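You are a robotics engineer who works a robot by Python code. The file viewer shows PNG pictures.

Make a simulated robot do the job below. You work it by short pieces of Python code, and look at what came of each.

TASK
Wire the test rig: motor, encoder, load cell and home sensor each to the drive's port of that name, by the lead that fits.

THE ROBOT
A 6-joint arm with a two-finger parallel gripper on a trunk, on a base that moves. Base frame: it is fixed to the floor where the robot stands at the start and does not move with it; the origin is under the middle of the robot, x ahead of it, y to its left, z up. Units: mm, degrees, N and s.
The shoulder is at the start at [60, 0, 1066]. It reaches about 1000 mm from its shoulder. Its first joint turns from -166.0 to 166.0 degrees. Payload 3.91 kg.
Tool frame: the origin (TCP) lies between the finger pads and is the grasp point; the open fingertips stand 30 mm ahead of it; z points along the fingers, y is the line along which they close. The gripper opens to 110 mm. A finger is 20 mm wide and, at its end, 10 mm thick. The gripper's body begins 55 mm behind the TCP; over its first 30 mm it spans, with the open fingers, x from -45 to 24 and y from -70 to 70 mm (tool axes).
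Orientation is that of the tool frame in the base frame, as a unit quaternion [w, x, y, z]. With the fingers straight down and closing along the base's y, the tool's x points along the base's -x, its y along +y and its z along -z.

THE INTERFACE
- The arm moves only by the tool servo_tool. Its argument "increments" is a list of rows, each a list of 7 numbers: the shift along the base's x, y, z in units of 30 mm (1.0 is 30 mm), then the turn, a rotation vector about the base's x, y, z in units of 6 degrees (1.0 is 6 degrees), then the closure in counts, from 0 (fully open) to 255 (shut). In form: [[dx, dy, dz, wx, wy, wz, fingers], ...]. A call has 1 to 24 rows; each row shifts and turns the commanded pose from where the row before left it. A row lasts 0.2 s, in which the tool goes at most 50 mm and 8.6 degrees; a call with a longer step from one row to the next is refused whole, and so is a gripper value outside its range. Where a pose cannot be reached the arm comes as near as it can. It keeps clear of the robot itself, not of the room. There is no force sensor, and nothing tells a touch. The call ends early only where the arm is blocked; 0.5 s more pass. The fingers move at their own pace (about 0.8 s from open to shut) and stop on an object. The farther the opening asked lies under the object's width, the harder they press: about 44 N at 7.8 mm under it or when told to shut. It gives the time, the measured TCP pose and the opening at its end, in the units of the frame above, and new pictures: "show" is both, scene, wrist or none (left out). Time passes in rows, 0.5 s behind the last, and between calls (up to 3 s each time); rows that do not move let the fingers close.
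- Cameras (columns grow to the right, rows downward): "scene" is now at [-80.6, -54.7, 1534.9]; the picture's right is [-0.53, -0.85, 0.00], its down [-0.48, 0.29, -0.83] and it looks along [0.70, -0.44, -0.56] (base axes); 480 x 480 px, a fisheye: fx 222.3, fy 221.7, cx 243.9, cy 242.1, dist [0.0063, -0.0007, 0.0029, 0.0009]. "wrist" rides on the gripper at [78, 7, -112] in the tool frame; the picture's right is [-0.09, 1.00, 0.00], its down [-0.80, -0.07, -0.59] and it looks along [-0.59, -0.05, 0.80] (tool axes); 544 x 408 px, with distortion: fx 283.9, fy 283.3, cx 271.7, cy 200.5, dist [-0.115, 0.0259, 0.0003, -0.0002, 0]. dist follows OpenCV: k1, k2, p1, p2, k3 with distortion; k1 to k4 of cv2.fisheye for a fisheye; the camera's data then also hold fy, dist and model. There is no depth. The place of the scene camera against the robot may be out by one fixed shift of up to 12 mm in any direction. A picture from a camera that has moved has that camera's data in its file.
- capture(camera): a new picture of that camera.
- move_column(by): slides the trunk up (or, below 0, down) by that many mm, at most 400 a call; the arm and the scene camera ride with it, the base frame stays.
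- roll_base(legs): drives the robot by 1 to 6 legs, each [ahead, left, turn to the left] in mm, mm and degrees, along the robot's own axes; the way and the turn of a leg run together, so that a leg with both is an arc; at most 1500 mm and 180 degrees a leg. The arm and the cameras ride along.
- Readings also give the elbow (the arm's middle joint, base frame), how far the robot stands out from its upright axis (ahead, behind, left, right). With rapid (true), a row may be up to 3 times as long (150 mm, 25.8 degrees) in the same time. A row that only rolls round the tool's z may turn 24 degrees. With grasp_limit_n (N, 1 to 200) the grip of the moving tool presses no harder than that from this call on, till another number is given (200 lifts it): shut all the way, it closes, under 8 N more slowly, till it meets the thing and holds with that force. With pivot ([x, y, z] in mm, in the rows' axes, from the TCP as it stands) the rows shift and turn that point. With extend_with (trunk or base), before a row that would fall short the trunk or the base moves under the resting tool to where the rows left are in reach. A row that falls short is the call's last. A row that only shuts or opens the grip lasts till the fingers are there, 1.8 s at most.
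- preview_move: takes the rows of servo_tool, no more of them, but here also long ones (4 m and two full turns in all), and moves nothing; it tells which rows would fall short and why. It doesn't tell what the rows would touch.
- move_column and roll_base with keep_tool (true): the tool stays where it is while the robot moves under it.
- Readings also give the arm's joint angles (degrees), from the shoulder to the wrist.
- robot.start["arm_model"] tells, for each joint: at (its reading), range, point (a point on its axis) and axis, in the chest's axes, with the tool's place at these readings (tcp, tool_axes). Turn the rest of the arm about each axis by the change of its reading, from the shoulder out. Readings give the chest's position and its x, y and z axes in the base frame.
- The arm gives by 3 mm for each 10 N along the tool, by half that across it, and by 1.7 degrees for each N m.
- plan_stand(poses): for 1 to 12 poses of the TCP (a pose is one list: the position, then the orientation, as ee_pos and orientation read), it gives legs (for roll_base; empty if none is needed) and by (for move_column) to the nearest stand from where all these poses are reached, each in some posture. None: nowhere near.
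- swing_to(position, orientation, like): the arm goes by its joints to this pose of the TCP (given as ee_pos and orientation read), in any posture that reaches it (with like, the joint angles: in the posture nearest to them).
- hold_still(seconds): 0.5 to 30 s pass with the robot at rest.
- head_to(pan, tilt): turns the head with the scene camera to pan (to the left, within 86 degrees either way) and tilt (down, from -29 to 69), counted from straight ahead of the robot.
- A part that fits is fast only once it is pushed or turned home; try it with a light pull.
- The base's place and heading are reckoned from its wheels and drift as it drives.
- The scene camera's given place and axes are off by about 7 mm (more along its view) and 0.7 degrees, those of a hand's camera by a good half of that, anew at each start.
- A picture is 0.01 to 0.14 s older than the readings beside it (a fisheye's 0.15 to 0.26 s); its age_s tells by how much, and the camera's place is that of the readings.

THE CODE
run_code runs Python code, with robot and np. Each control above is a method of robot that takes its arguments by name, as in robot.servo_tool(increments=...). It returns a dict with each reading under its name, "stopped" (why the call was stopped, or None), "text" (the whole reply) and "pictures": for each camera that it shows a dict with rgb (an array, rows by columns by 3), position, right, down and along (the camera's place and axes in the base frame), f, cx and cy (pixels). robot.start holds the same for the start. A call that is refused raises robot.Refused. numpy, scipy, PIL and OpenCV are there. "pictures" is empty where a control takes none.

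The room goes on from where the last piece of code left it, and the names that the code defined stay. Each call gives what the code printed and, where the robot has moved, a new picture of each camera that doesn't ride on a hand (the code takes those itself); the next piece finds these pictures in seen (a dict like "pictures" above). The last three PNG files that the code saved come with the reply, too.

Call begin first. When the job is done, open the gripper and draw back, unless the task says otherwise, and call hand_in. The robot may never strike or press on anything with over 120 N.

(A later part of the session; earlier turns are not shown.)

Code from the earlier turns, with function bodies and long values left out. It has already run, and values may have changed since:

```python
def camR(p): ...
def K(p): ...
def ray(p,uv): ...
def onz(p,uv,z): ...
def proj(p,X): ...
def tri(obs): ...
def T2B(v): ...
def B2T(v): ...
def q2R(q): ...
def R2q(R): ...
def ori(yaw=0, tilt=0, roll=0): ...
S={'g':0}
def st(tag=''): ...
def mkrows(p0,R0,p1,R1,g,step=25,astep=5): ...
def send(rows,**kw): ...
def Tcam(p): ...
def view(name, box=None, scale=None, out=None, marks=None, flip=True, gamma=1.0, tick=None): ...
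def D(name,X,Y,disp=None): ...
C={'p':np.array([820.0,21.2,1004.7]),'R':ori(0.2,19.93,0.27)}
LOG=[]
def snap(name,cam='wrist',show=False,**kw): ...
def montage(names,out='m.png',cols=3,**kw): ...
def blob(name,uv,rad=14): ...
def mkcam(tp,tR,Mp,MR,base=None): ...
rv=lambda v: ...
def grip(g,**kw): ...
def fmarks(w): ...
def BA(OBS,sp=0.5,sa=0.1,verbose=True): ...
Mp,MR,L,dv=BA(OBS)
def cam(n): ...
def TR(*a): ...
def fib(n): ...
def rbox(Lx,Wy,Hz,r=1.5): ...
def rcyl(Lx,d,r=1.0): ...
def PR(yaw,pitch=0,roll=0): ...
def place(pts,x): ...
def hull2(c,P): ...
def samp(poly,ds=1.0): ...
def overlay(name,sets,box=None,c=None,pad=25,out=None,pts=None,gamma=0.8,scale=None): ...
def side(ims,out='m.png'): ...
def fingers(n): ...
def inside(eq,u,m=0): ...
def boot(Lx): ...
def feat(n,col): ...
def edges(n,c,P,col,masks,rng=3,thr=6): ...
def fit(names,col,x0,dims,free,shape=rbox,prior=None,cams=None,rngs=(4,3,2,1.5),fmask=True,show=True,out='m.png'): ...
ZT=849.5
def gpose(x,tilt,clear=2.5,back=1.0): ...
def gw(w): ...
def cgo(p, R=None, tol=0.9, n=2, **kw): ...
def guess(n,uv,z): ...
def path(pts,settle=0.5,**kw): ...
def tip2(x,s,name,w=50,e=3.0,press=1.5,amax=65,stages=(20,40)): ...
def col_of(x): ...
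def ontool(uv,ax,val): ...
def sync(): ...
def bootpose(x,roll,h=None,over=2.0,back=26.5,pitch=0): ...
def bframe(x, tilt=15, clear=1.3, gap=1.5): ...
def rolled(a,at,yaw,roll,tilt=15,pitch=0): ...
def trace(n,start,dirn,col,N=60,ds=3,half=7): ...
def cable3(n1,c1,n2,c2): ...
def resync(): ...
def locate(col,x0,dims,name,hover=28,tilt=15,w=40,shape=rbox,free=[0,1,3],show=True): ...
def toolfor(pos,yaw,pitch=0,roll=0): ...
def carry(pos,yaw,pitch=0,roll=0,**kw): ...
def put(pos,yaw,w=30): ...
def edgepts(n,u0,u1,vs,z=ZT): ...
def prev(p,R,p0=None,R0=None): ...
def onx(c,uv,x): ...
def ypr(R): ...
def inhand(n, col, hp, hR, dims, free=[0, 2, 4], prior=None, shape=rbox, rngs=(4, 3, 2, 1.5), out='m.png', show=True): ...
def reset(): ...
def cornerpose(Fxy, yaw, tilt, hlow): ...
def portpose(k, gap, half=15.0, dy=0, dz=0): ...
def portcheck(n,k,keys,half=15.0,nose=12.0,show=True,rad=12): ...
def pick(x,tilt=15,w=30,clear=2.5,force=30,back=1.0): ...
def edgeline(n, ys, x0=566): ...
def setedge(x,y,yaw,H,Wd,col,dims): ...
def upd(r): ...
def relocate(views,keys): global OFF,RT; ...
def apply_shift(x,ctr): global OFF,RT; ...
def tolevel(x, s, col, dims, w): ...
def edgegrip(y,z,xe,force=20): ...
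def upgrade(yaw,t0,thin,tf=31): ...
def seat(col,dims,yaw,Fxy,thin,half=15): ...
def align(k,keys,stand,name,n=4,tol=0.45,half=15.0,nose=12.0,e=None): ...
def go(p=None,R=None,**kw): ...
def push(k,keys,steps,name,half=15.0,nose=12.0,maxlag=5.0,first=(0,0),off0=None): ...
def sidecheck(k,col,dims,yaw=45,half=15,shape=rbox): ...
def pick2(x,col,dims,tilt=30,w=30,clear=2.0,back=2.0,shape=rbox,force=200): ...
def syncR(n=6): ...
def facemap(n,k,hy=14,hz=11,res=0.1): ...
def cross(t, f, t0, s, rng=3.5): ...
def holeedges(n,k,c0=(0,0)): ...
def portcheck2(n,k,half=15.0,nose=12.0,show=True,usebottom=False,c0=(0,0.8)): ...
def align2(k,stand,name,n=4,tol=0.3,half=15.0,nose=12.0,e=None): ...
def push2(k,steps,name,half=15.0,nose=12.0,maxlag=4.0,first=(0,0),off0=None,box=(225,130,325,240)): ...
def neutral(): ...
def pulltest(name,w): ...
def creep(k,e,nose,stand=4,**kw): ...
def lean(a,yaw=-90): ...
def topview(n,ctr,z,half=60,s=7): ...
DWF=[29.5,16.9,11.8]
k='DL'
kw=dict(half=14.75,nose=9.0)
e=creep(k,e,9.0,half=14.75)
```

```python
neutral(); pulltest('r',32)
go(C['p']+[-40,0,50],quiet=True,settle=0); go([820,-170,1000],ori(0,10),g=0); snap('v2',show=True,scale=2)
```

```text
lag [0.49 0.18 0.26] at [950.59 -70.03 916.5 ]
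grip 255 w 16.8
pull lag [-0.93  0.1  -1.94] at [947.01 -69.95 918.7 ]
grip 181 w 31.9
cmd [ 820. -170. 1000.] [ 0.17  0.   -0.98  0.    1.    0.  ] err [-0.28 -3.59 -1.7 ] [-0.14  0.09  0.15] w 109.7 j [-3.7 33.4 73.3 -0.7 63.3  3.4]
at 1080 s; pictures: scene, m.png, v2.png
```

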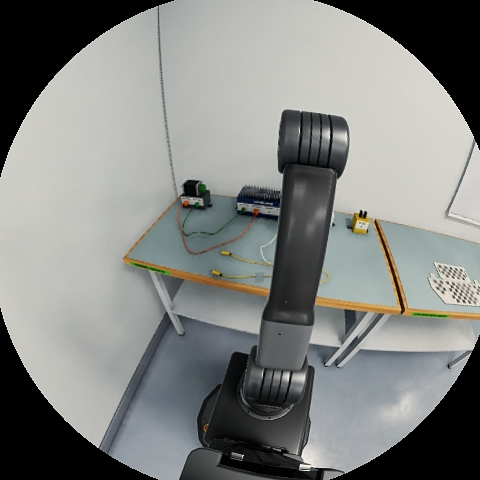

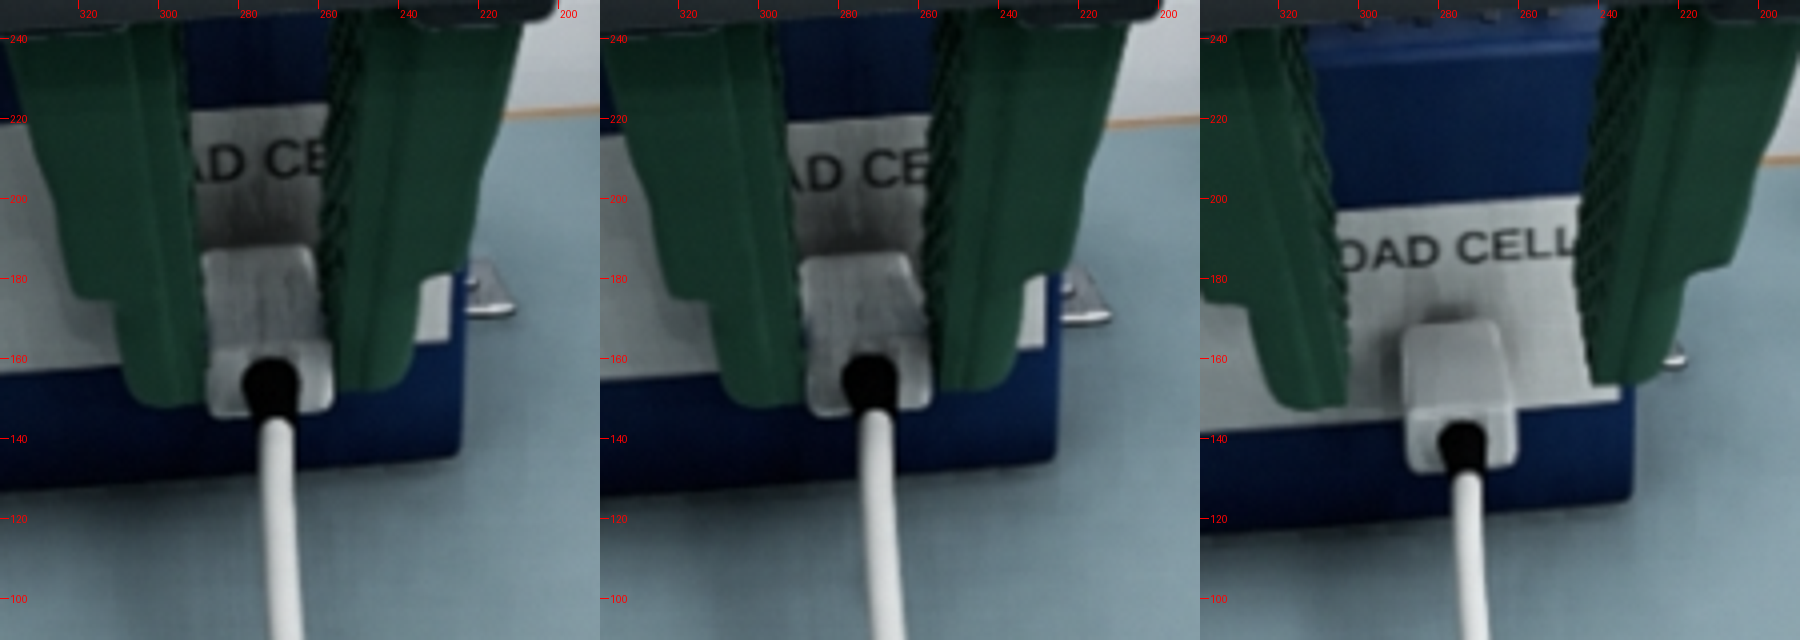

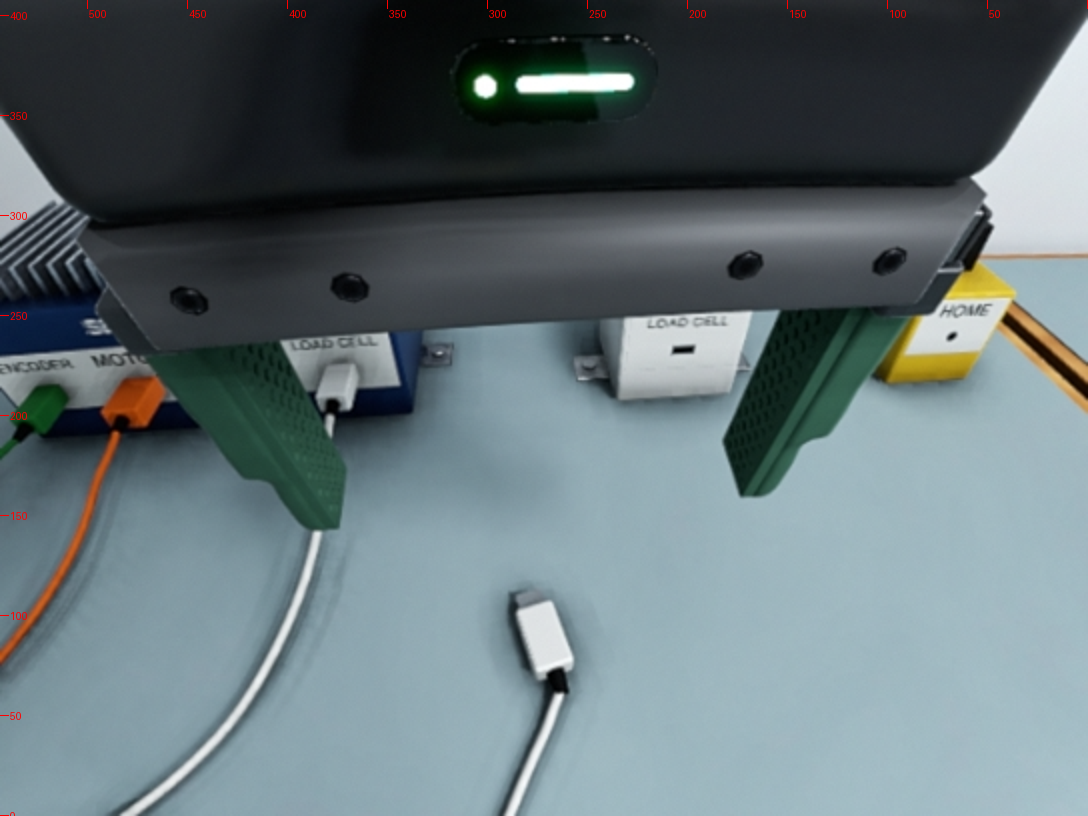

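```python
c=cam('v2'); B=onz(c,D('v2',543,636),ZT+9); print(B)
x=locate('w',[*B[:2],ZT+5.6,12,0,0],DWF,'l1',hover=28,tilt=15,w=40,show=False)
p,R=gpose(x,30); go(p+[0,0,24],R,quiet=True); snap('l2')
xw=fit(['v2','l1','l2'],'w',x[:6],DWF,[0,1,2,3,6,7,8],rngs=(4,3,2,1.5))
x=fit(['l2'],'w',[*xw[:2],ZT+5.6,xw[3],0,0],DWF,[0,1,3],rngs=(3,2),show=False)
```

```text
[ 829.8  -173.41  858.5 ]
fit [ 828.76 -173.49  855.1    13.23    0.      0.     29.5    16.9    11.8 ] n [126] med 0.10045626378800421
fit [ 828.49 -173.56  855.76   12.23    0.      0.     29.93   17.09   11.08] n [75, 126, 81] med 0.3703245127761363
fit [ 829.14 -172.48  855.1    13.45    0.      0.     29.5    16.9    11.8 ] n [119] med 0.10107864546152712
at 1084 s; pictures: scene, m.png
```

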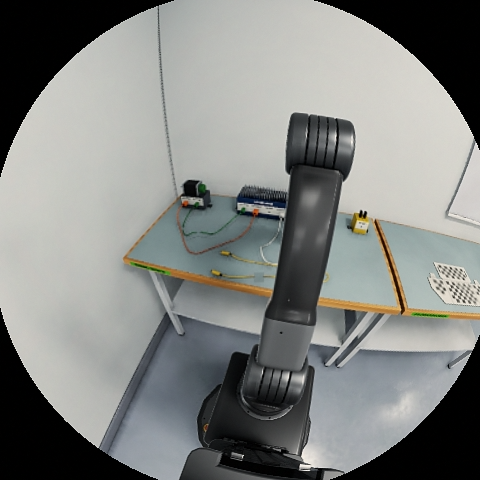

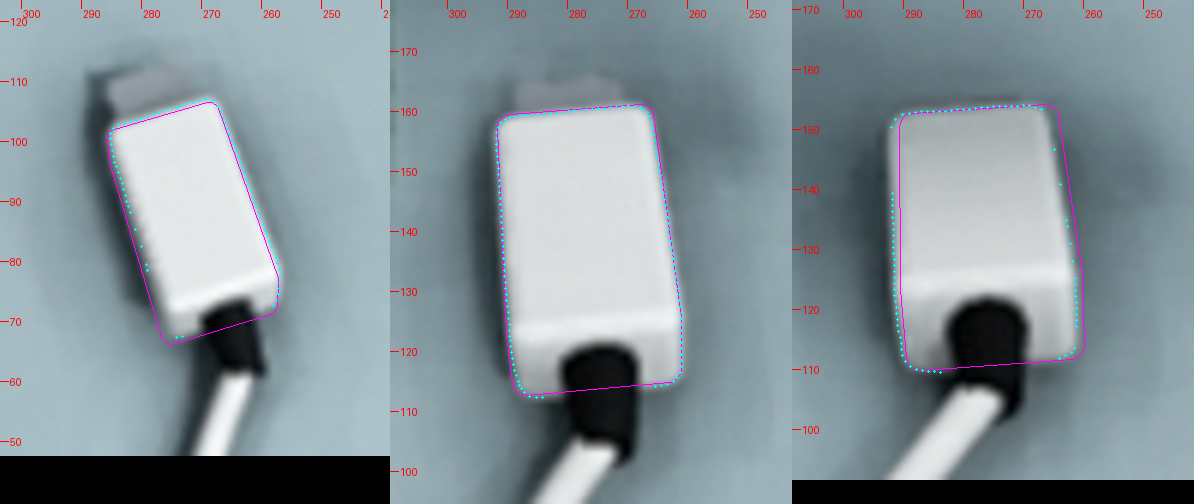

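```python
x[:2]=[828.9,-173.0]
pick2(x,'w',DWF,clear=1.0)
go(C['p']+[0,0,40],step=10,quiet=True); snap('j6')
k='LC'
carry([880,-240,L[k][2]+5],5,quiet=True,settle=0)
carry([915,L[k][1],L[k][2]],0,quiet=True); syncR(3)
p,R=portpose(k,36,14.75); go(p+S['off'],R,quiet=True); cgo(p,R,quiet=True); snap('p1')
e=portcheck2('p1',k,c0=(0,0),**kw)
```

```text
at [ 810.87 -177.34  882.2 ] miss [-1.27 -0.33  0.72]
grip 255 w 16.1
grip 255 w 15.6
fit [ 832.82 -173.16  855.1    12.97    0.      0.     29.5    16.9    11.8 ] n [116] med 0.29088194696683445
hand by pick [-1.3   0.   33.33] by picture [-4.71 -0.34 35.3 ] TCP z 883.2999999999996
orientation bias [-0.06  0.06 -0.07]
  at [ 910.56 -269.88  916.6 ] miss [ 0.75 -0.59 -0.87]
p1 edges [ 6.35 -7.15  3.25 -2.65] | tip - port [-26.3   -0.14  -1.24] yaw,pitch,roll [ 0.01 -0.09  0.07]
at 1100 s; pictures: scene, m1.png, p1.png
```

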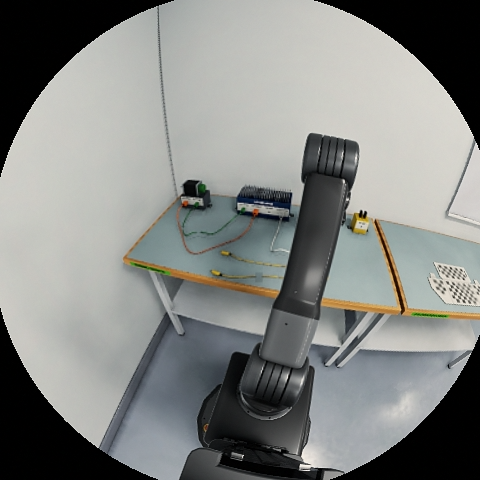

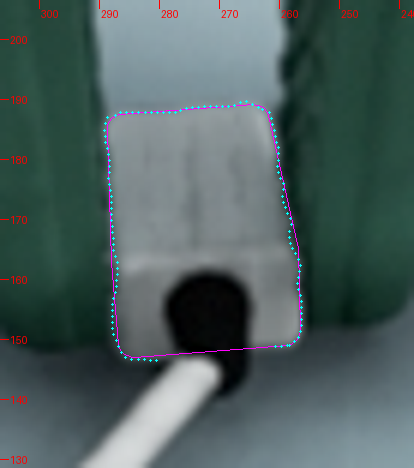

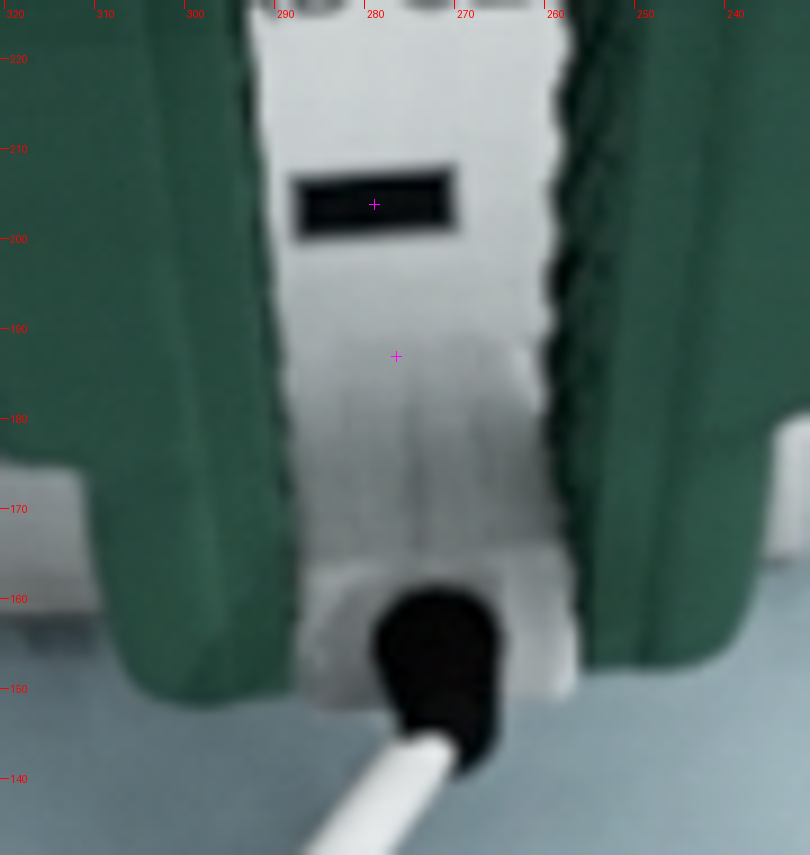

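```python
S['hand']=(np.array([-3.05,0,32.4]),S['hand'][1])
e=portcheck2('p1',k,c0=(0,0),show=False,**kw)
e=align2(k,11,'p2',e=e,**kw)
e=creep(k,e,9.0,half=14.75)
push2(k,[2.5,2.5,2.5],'q',maxlag=3,first=np.clip(-0.7*e[1:],-0.6,0.6),**kw)
```

```text
p1 edges [ 6.35 -7.15  3.25 -2.65] | tip - port [-29.18  -0.15   0.44] yaw,pitch,roll [ 0.01 -0.09  0.07]
p2 edges [ 6.25 -7.15  3.35 -2.85] | tip - port [-11.63  -0.29   0.71] yaw,pitch,roll [-0.04 -0.04 -0.03]
p2 edges [ 6.65 -6.95  3.45 -2.85] | tip - port [-11.07   0.34  -0.19] yaw,pitch,roll [-0.04 -0.04 -0.03]
p2 edges [ 6.65 -6.95  3.45 -2.85] | tip - port [-11.07   0.34  -0.19] yaw,pitch,roll [-0.04 -0.04 -0.03]
p2 edges [ 6.65 -6.95  3.45 -2.85] | tip - port [-11.07   0.34  -0.19] yaw,pitch,roll [-0.04 -0.04 -0.03]
p3 edges [ 7.65 -5.75  3.15 -1.15] | tip - port [-5.36  0.38 -0.11] yaw,pitch,roll [-0.03  0.07 -0.01]
   tip [-0.21 -0.65  0.86] lag [-2.65  1.72 -0.62] w 15.6
   tip [1.19 0.59 1.2 ] lag [-1.65  0.46 -1.12] w 15.6
   tip [ 3.85 -1.09  0.49] lag [-1.88  2.26 -0.52] w 15.6
at 1110 s; pictures: scene, p2.png, m.png
```

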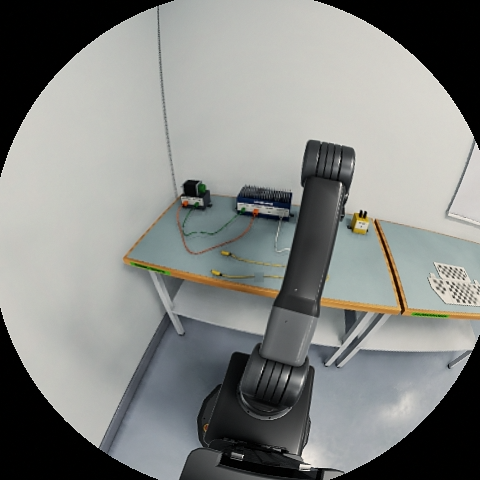

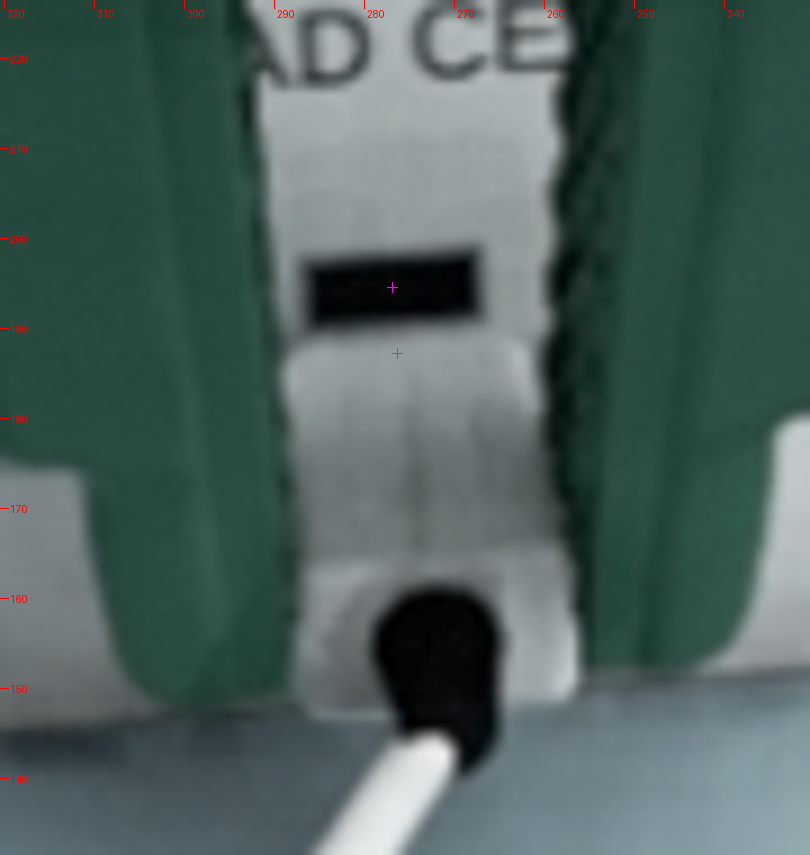

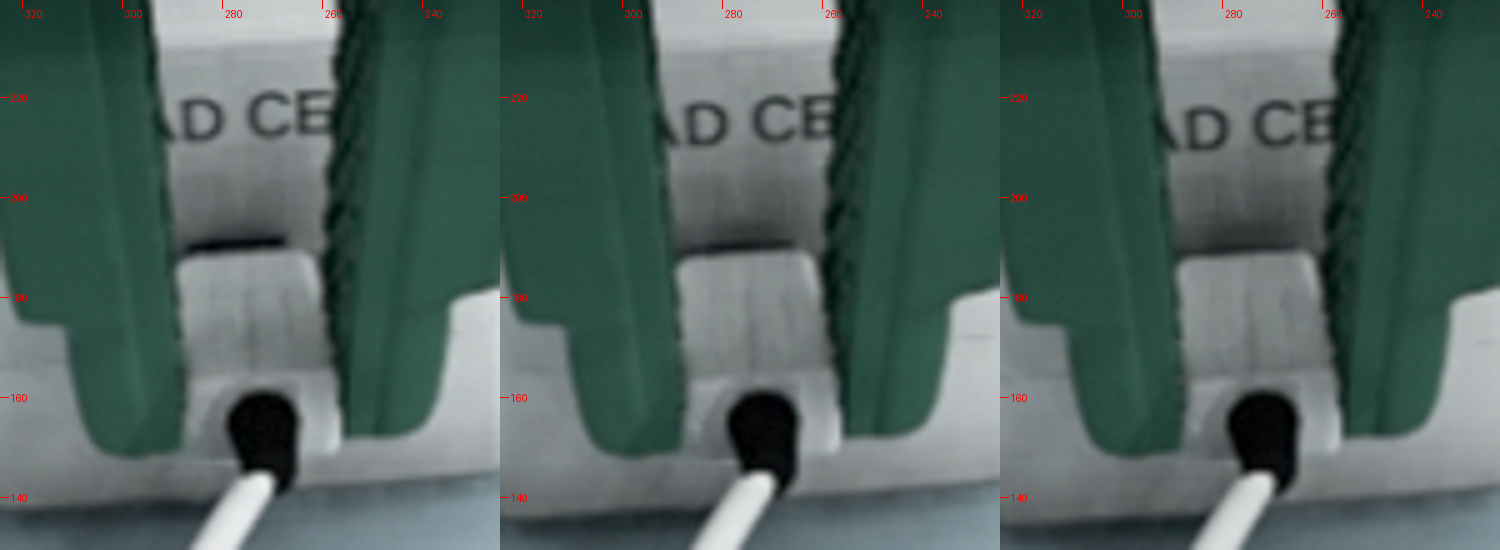

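```python
off=S['off']+[-2,1.3,-0.6]
push2(k,[2.5,2.5,2,2,1.5,1.5,1.5],'q',maxlag=6.5,off0=off,first=(-0.4,0),**kw)
```

```text
tip [ 2.54 -0.5   0.47] lag [ 3.86  0.04 -0.02] w 15.6
   tip [4.74 0.67 0.71] lag [ 4.05 -1.16 -0.42] w 15.6
   tip [ 7.18  1.49 -0.01] lag [ 3.66 -1.96  0.38] w 15.6
   tip [ 9.34 -1.06 -0.11] lag [3.44 0.64 0.38] w 15.6
   tip [ 9.31 -1.01 -0.12] lag [4.89 0.73 0.28] w 15.6
   tip [ 9.45 -1.08 -0.09] lag [6.21 0.64 0.18] w 15.6
   tip [ 9.48 -1.04 -0.09] lag [7.62 0.6  0.08] w 15.6
at 1117 s; pictures: scene, m.png
```

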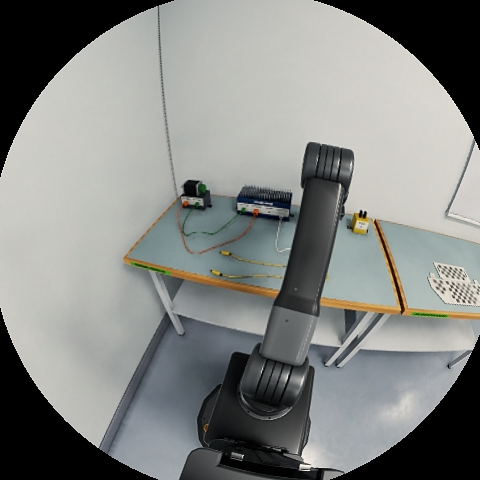

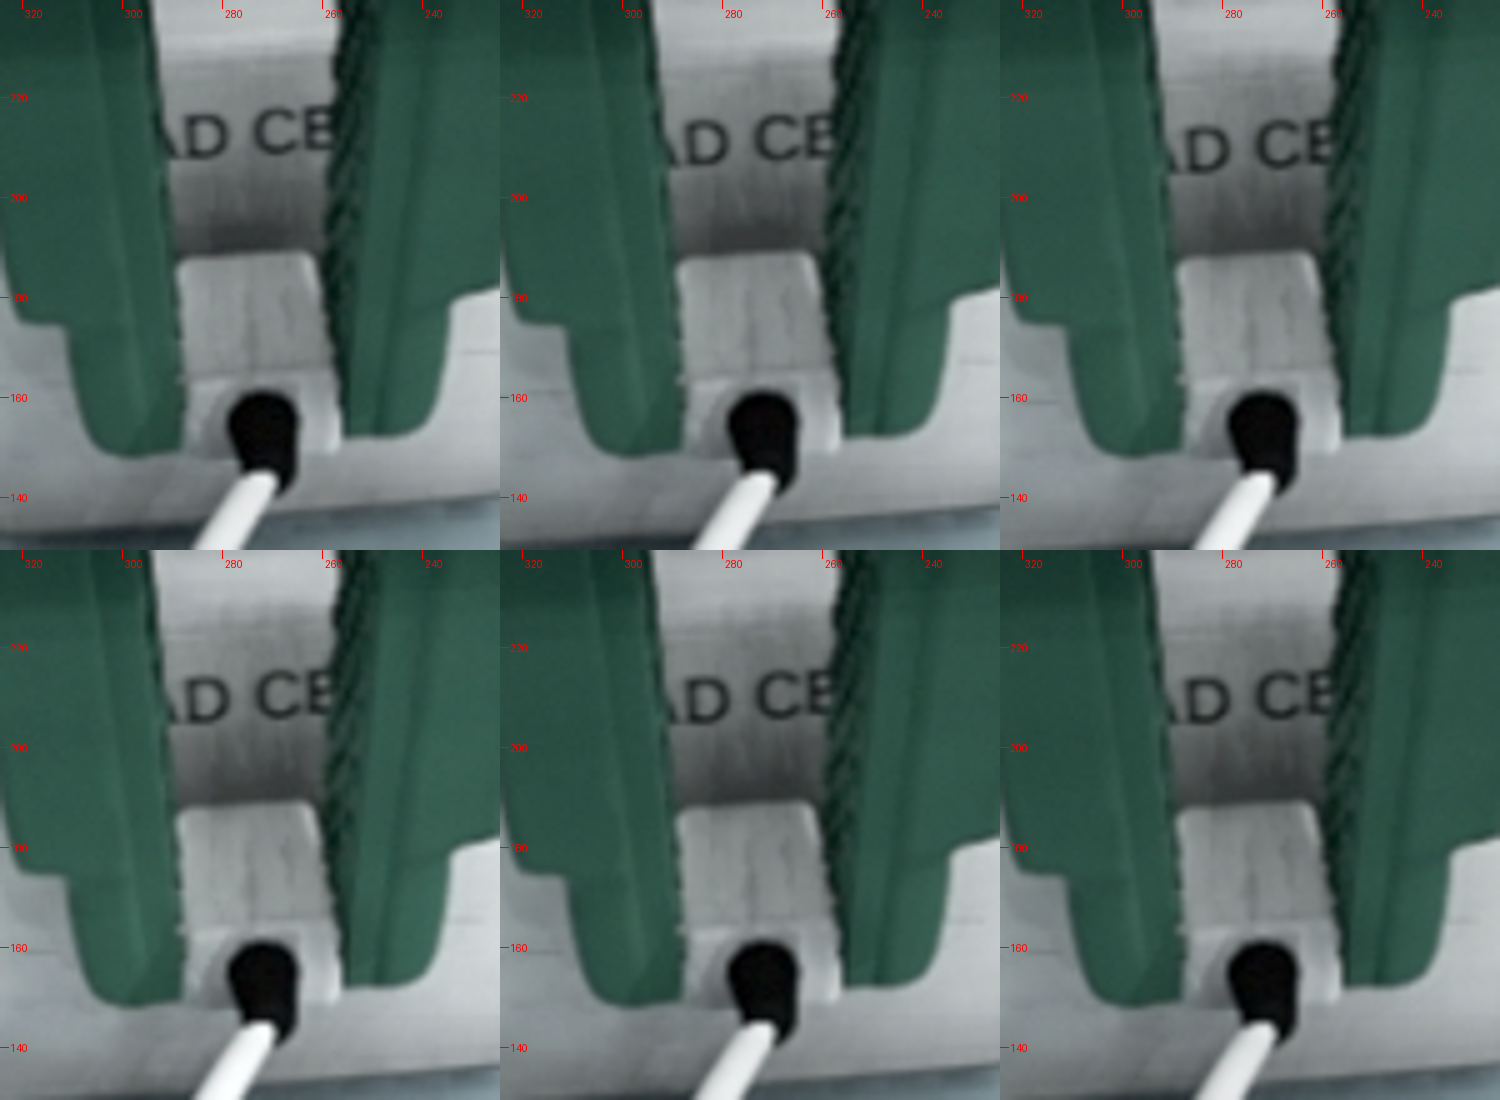

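```python
neutral(); pulltest('r',32)
go(C['p']+[-40,0,50],quiet=True,settle=0); go([680,-60,1130],ori(0,0),g=0); snap('v1',show=True,scale=2)
```

```text
lag [0.4  0.44 0.54] at [ 949.28 -270.58  916.  ]
grip 255 w 16.5
pull lag [-0.6  -0.76  0.34] at [ 945.28 -269.37  916.2 ]
grip 181 w 31.7
cmd [ 680.  -60. 1130.] [ 0.  0. -1.  0.  1.  0.] err [-0.82 -0.45  0.8 ] [-0.05  0.22 -0.09] w 110.1 j [-19.4  15.7  75.3  -0.1  89.2  19.1]
at 1129 s; pictures: scene, m.png, v1.png
```

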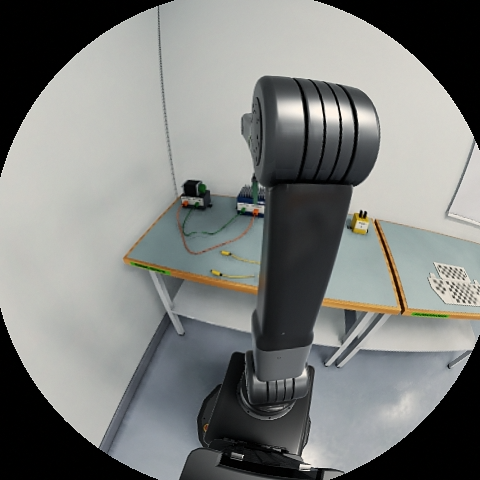

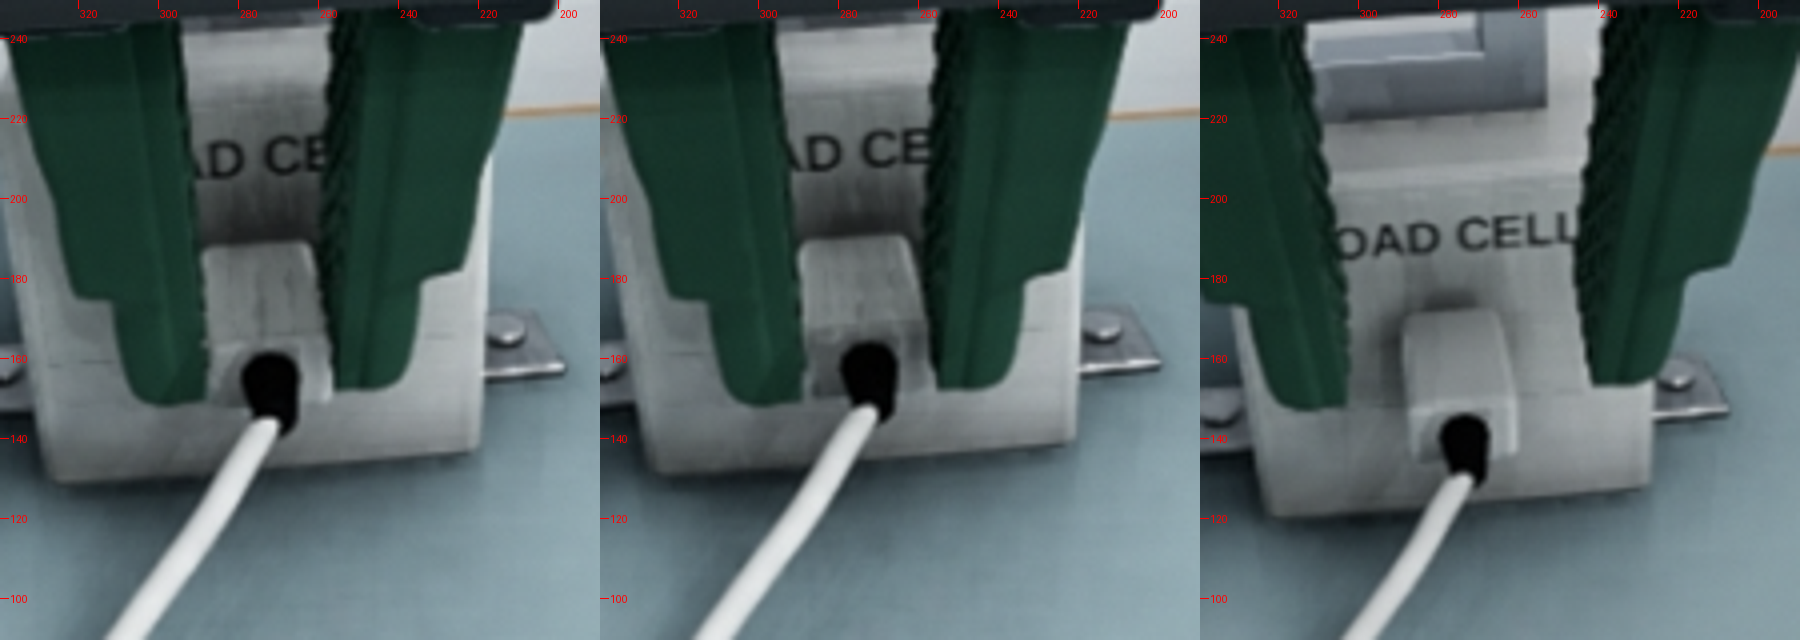

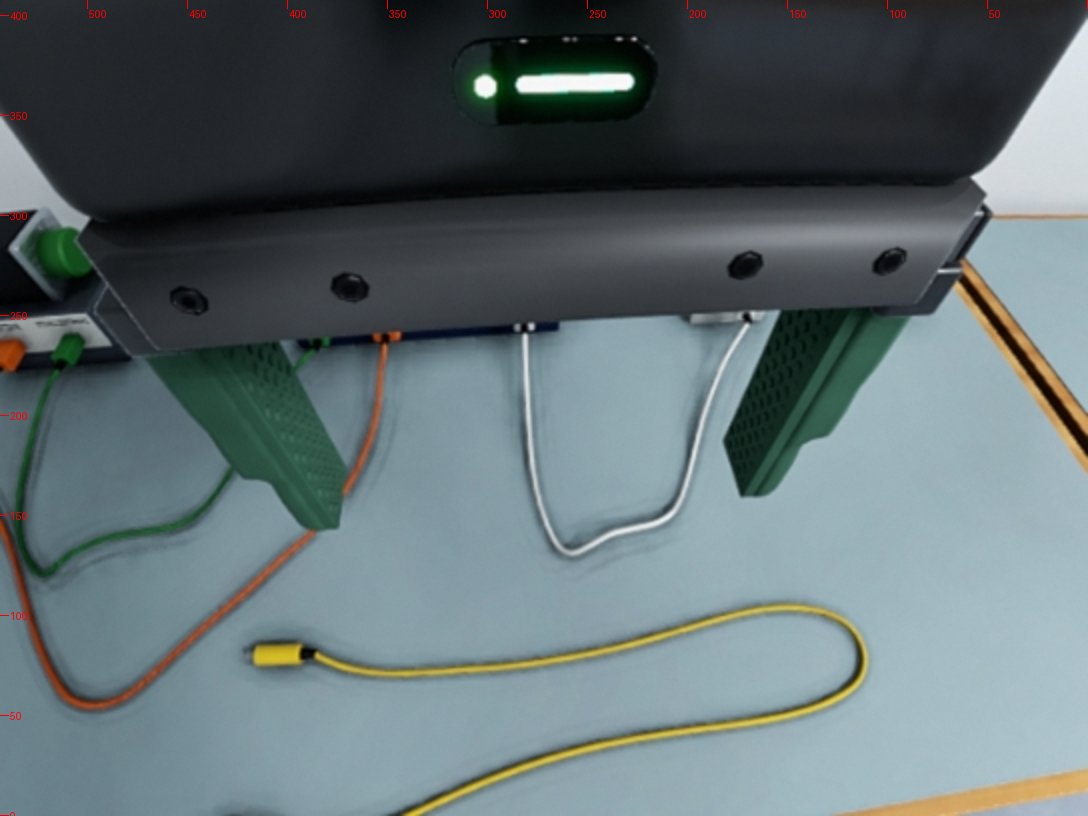

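```python
c=cam('v1'); B=onz(c,D('v1',277,654),ZT+8); print(B)
DY=[34,15.]
x=locate('y',[*B[:2],ZT+7.5,88,0,0],DY,'l1',hover=28,tilt=15,w=40,shape=rcyl,show=False)
p,R=gpose(x,-20); go(p+[0,0,30],R,quiet=True); snap('l0')
p,R=gpose(x,30); go(p+[0,0,24],R,quiet=True); snap('l2')
xy=fit(['v1','l0','l1','l2'],'y',x[:6],DY,[0,1,2,3,6,7],rngs=(4,3,2,1.5),shape=rcyl)
side([topview('l0',xy[:2],xy[2],half=35,s=12)],'z.png')
```

```text
[699.34 113.64 857.5 ]
fit [698.45 107.66 857.    88.82   0.     0.    34.    15.  ] n [64] med 0.15184134440406183
fit [699.51 111.35 856.92  89.24   0.     0.    30.2   12.59] n [53, 100, 105, 91] med 0.40931302422386295
at 1141 s; pictures: scene, m.png, z.png
```

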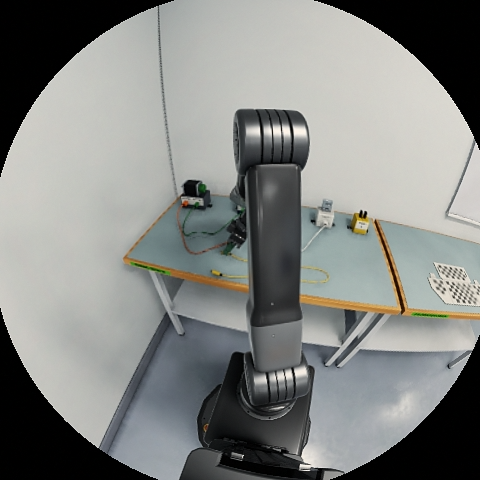

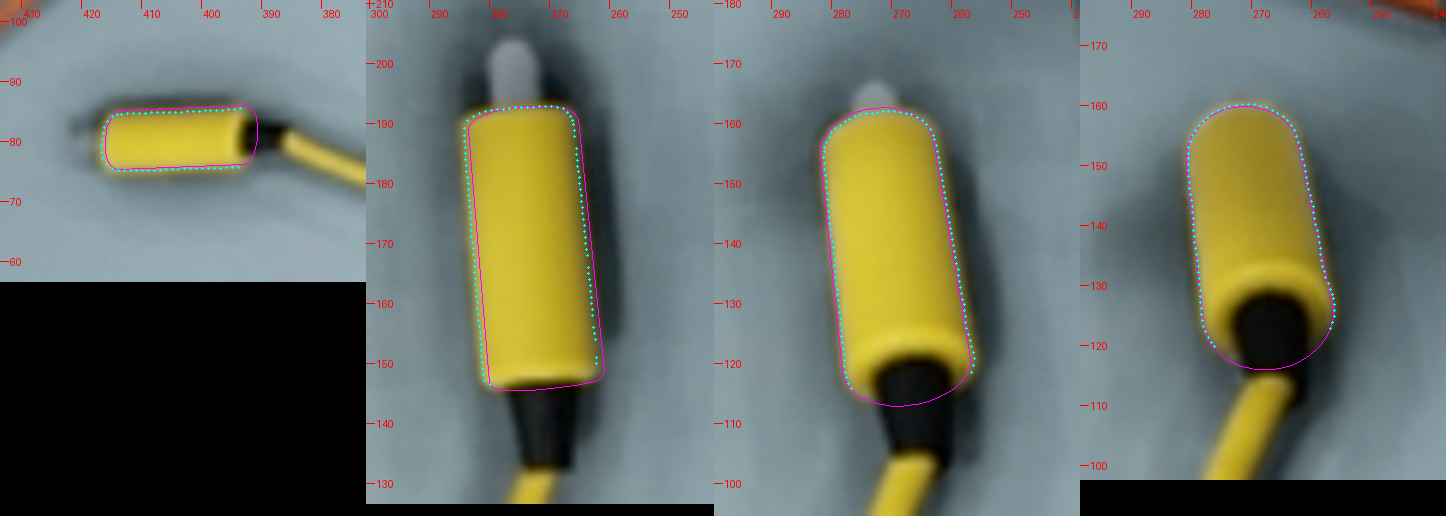

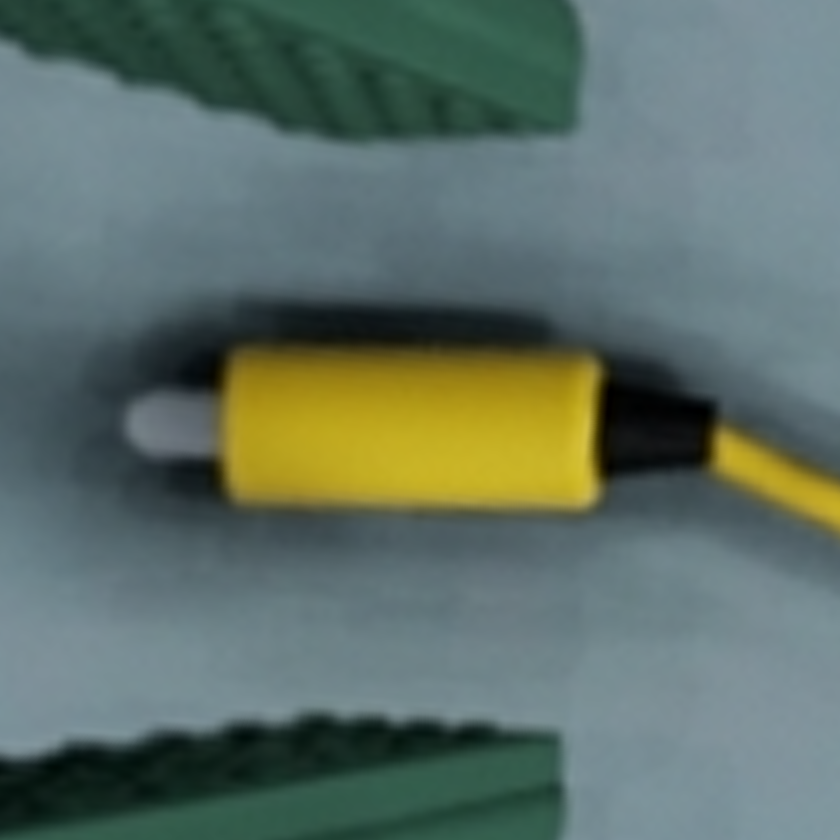

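```python
DY=[30.1,12.6]
x=fit(['l0','l1','l2'],'y',[*xy[:2],ZT+6.6,xy[3],0,0],DY,[0,1,3],rngs=(3,2),shape=rcyl,show=False)
pick2(x,'y',DY,clear=1.0,w=28,shape=rcyl)
go(C['p']+[0,0,50],step=10,quiet=True); snap('j6')
carry([760,90,ZT+80],45,quiet=True,settle=0); carry([775,0,ZT+90],0,quiet=True,settle=0); carry([775,-150,ZT+90],-25,quiet=True); snap('c1')
carry([785,-330,ZT+80],-25,quiet=True,settle=0); carry([840,-430,ZT+55],-10,quiet=True); snap('c2')
montage(['j5','j6'],box=(225,120,325,220),scale=5,cols=2); side([view('c1',scale=1,out='t.png'),view('c2',scale=1,out='t.png')],'z.png')
```

```text
fit [699.63 111.76 856.1   89.14   0.     0.    30.1   12.6 ] n [108, 105, 91] med 0.34355176660636744
  at [701.22  93.04 881.2 ] miss [ 1.84 -2.07 -0.28]
grip 255 w 11.6
grip 255 w 11.2
fit [701.66 111.83 856.1   88.32   0.     0.    30.1   12.6 ] n [91] med 0.4535561279218143
hand by pick [-3.49  0.   30.97] by picture [-3.64 -0.05 30.98] TCP z 881.1999999999997
at 1164 s; pictures: scene, m.png, t.png, z.png
```

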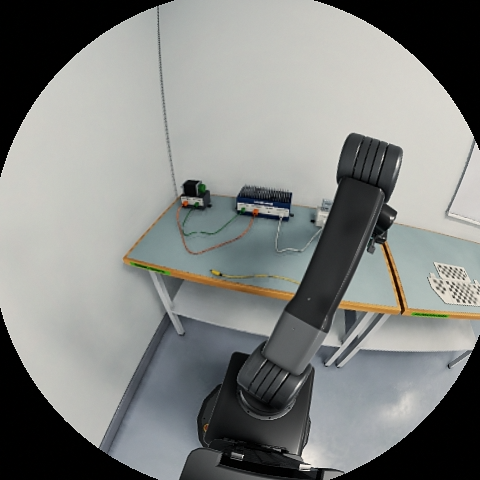

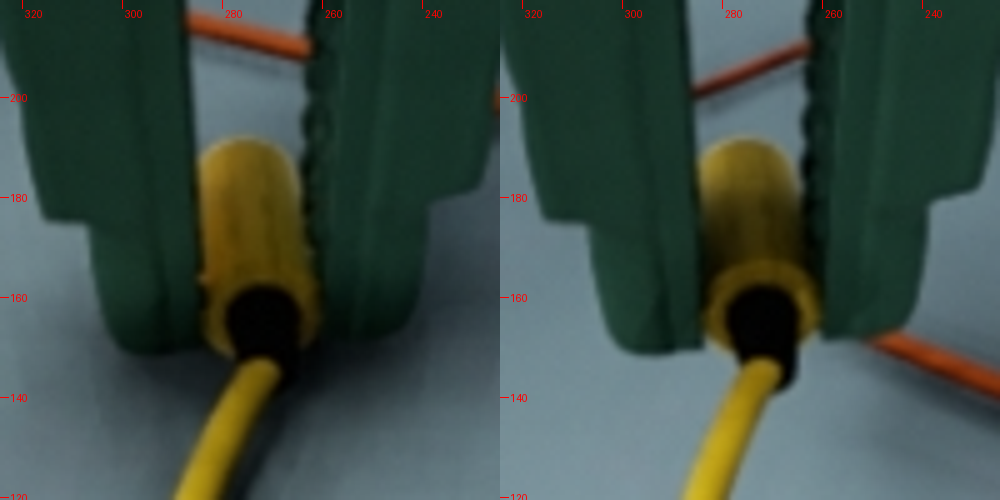

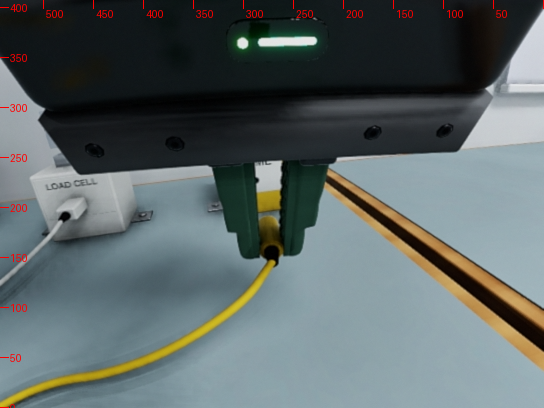

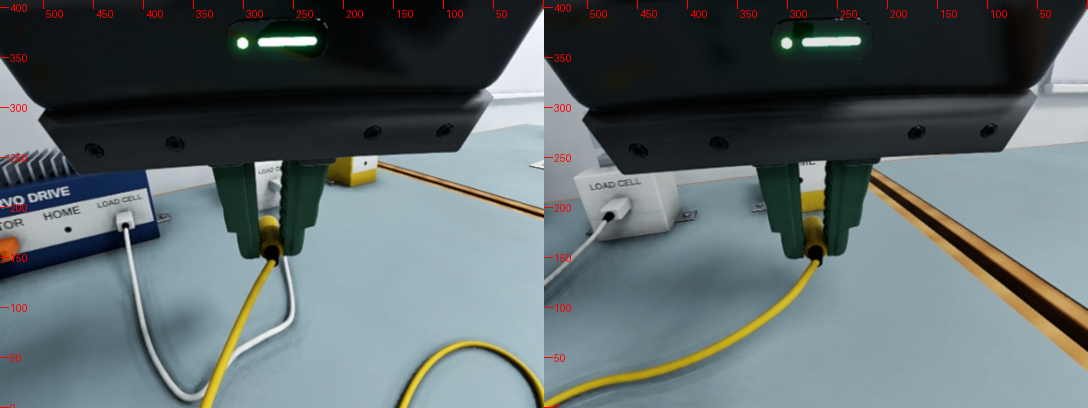

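```python
k='HS'; kw=dict(half=15.05,nose=9.0)
carry([915,L[k][1],L[k][2]],0,quiet=True); syncR(2)
p,R=portpose(k,36,15.05); go(p+S['off'],R); cgo(p,R,quiet=True); snap('p1')
e=portcheck2('p1',k,c0=(0,0),**kw)
```

```text
orientation bias [0.1 0.1 0.1]
cmd [ 910.96 -446.45  914.76] [ 0.5   0.   -0.87  0.    1.    0.  ] err [-0.03 -2.28 -0.06] [-0.38 -0.04 -0.02] w 11.2 j [ 23.1  52.1  56.   16.1  44.9 -32.3]
  at [ 911.51 -448.56  914.5 ] miss [-0.75  0.52  0.16]
p1 edges [ 2.55 -4.05  3.85 -2.25] | tip - port [-27.73   1.09  -0.61] yaw,pitch,roll [-0.02  0.04 -0.38]
at 1169 s; pictures: scene, p1.png
```

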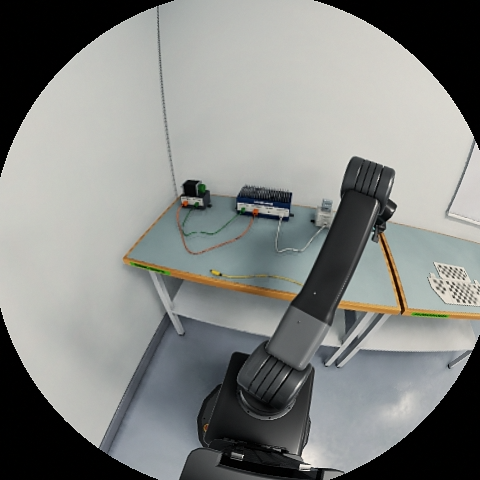

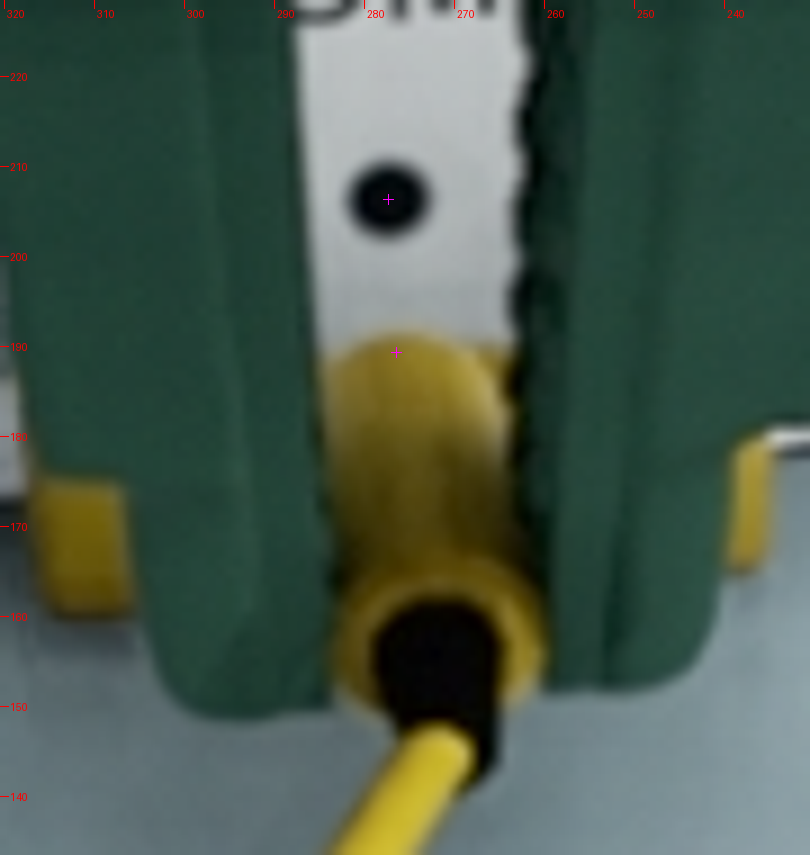

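```python
e=align2(k,12,'p2',e=e,**kw)
off=np.mean([l[2] for l in LOG[-3:]],0) if False else None
e=creep(k,e,9.0,stand=5,half=15.05)
push2(k,[2.5,2.5,2.5],'q',maxlag=3,first=np.clip(-0.6*e[1:],-0.6,0.6),**kw)
```

```text
p2 edges [ 3.25 -3.65  1.85 -4.15] | tip - port [-12.04   0.12   0.54] yaw,pitch,roll [-0.02  0.04 -0.38]
p2 edges [ 3.15 -3.65  1.95 -4.35] | tip - port [-12.4   -0.01   0.39] yaw,pitch,roll [-0.02  0.04 -0.38]
p2 edges [ 3.05 -3.75  3.25 -3.15] | tip - port [-12.4   -0.13  -1.11] yaw,pitch,roll [-0.02  0.04 -0.38]
p2 edges [ 3.05 -3.75  3.45 -2.85] | tip - port [-12.99  -0.3    0.09] yaw,pitch,roll [-0.02  0.04 -0.38]
p3 edges [ 3.85 -2.35  3.35 -0.25] | tip - port [-4.95  0.31 -0.21] yaw,pitch,roll [-0.02  0.04 -0.38]
   tip [-1.05 -0.86  0.89] lag [-1.4   1.73 -0.57] w 11.2
   tip [ 1.25 -0.73  0.36] lag [-1.27  1.6  -0.17] w 11.2
   tip [ 2.78 -0.11 -0.02] lag [-0.35  0.97  0.13] w 11.2
at 1180 s; pictures: scene, p2.png, m.png
```

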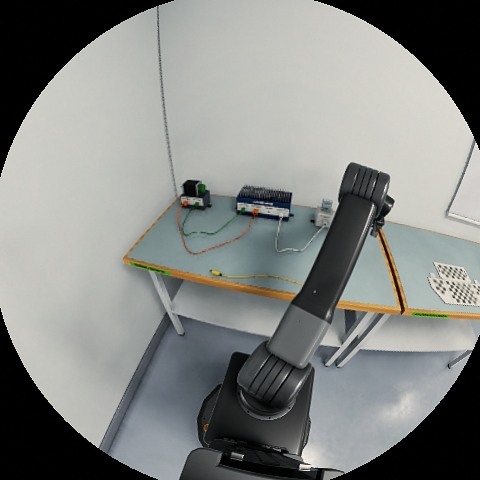

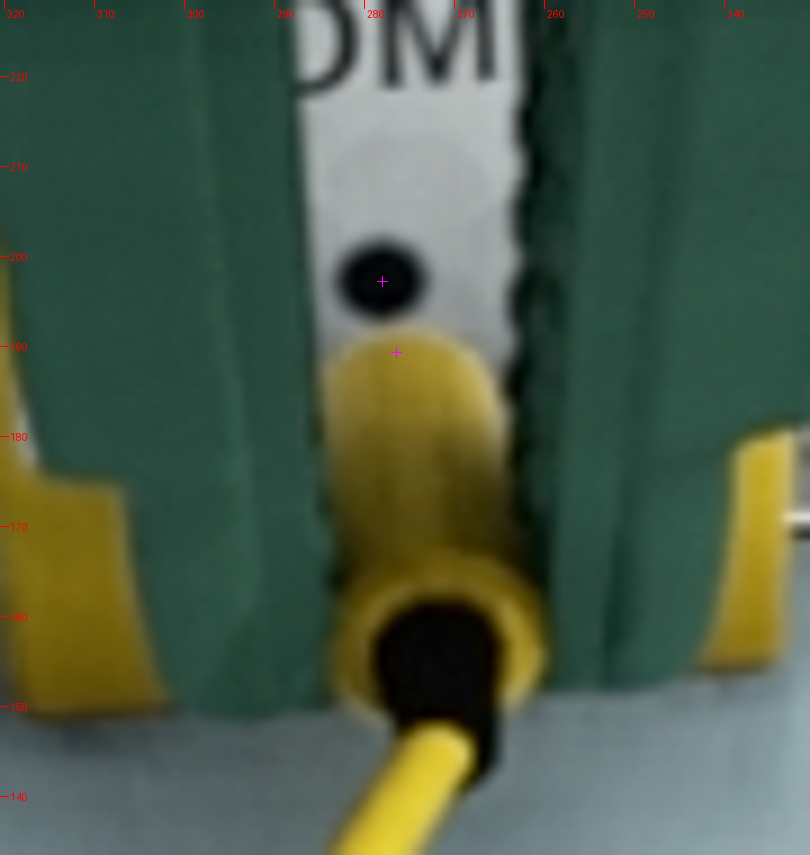

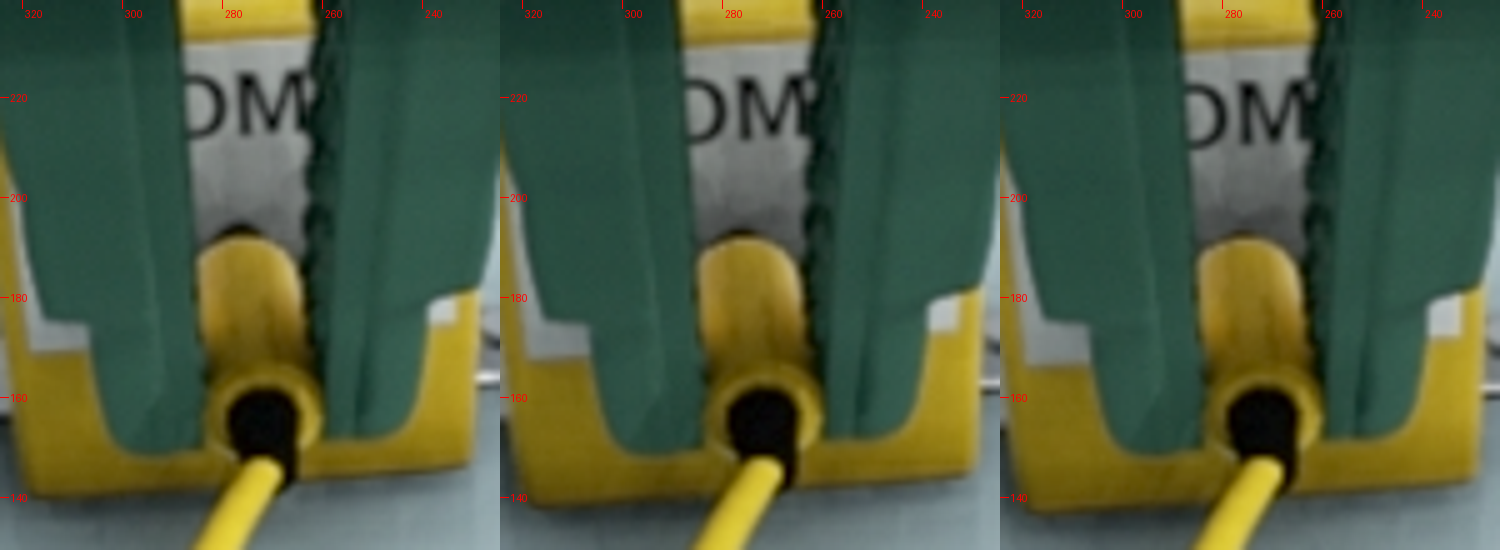

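```python
off=S['off']+[-0.9,1.1,-0.1]
push2(k,[2.5,2.5,2,2,1.5,1.5,1.5,1.5],'q',maxlag=6.3,off0=off,**kw)
```

```text
tip [ 4.47 -0.18 -0.08] lag [ 1.26 -0.1   0.13] w 11.2
   tip [ 6.03 -1.2   1.17] lag [ 2.18  1.15 -1.17] w 11.2
   tip [ 6.11 -1.21  0.7 ] lag [ 4.    1.06 -0.87] w 11.2
   tip [ 8.2   0.82 -0.5 ] lag [ 4.03 -1.09  0.53] w 11.2
   tip [10.84  0.02 -0.74] lag [ 2.87 -0.14  0.73] w 11.2
   tip [10.78  0.01 -0.78] lag [ 4.28 -0.18  0.53] w 11.2
   tip [10.81  0.04 -0.78] lag [ 5.69 -0.22  0.43] w 11.2
   tip [10.87 -0.04 -0.88] lag [ 7.01 -0.08  0.33] w 11.2
at 1187 s; pictures: scene, m.png
```

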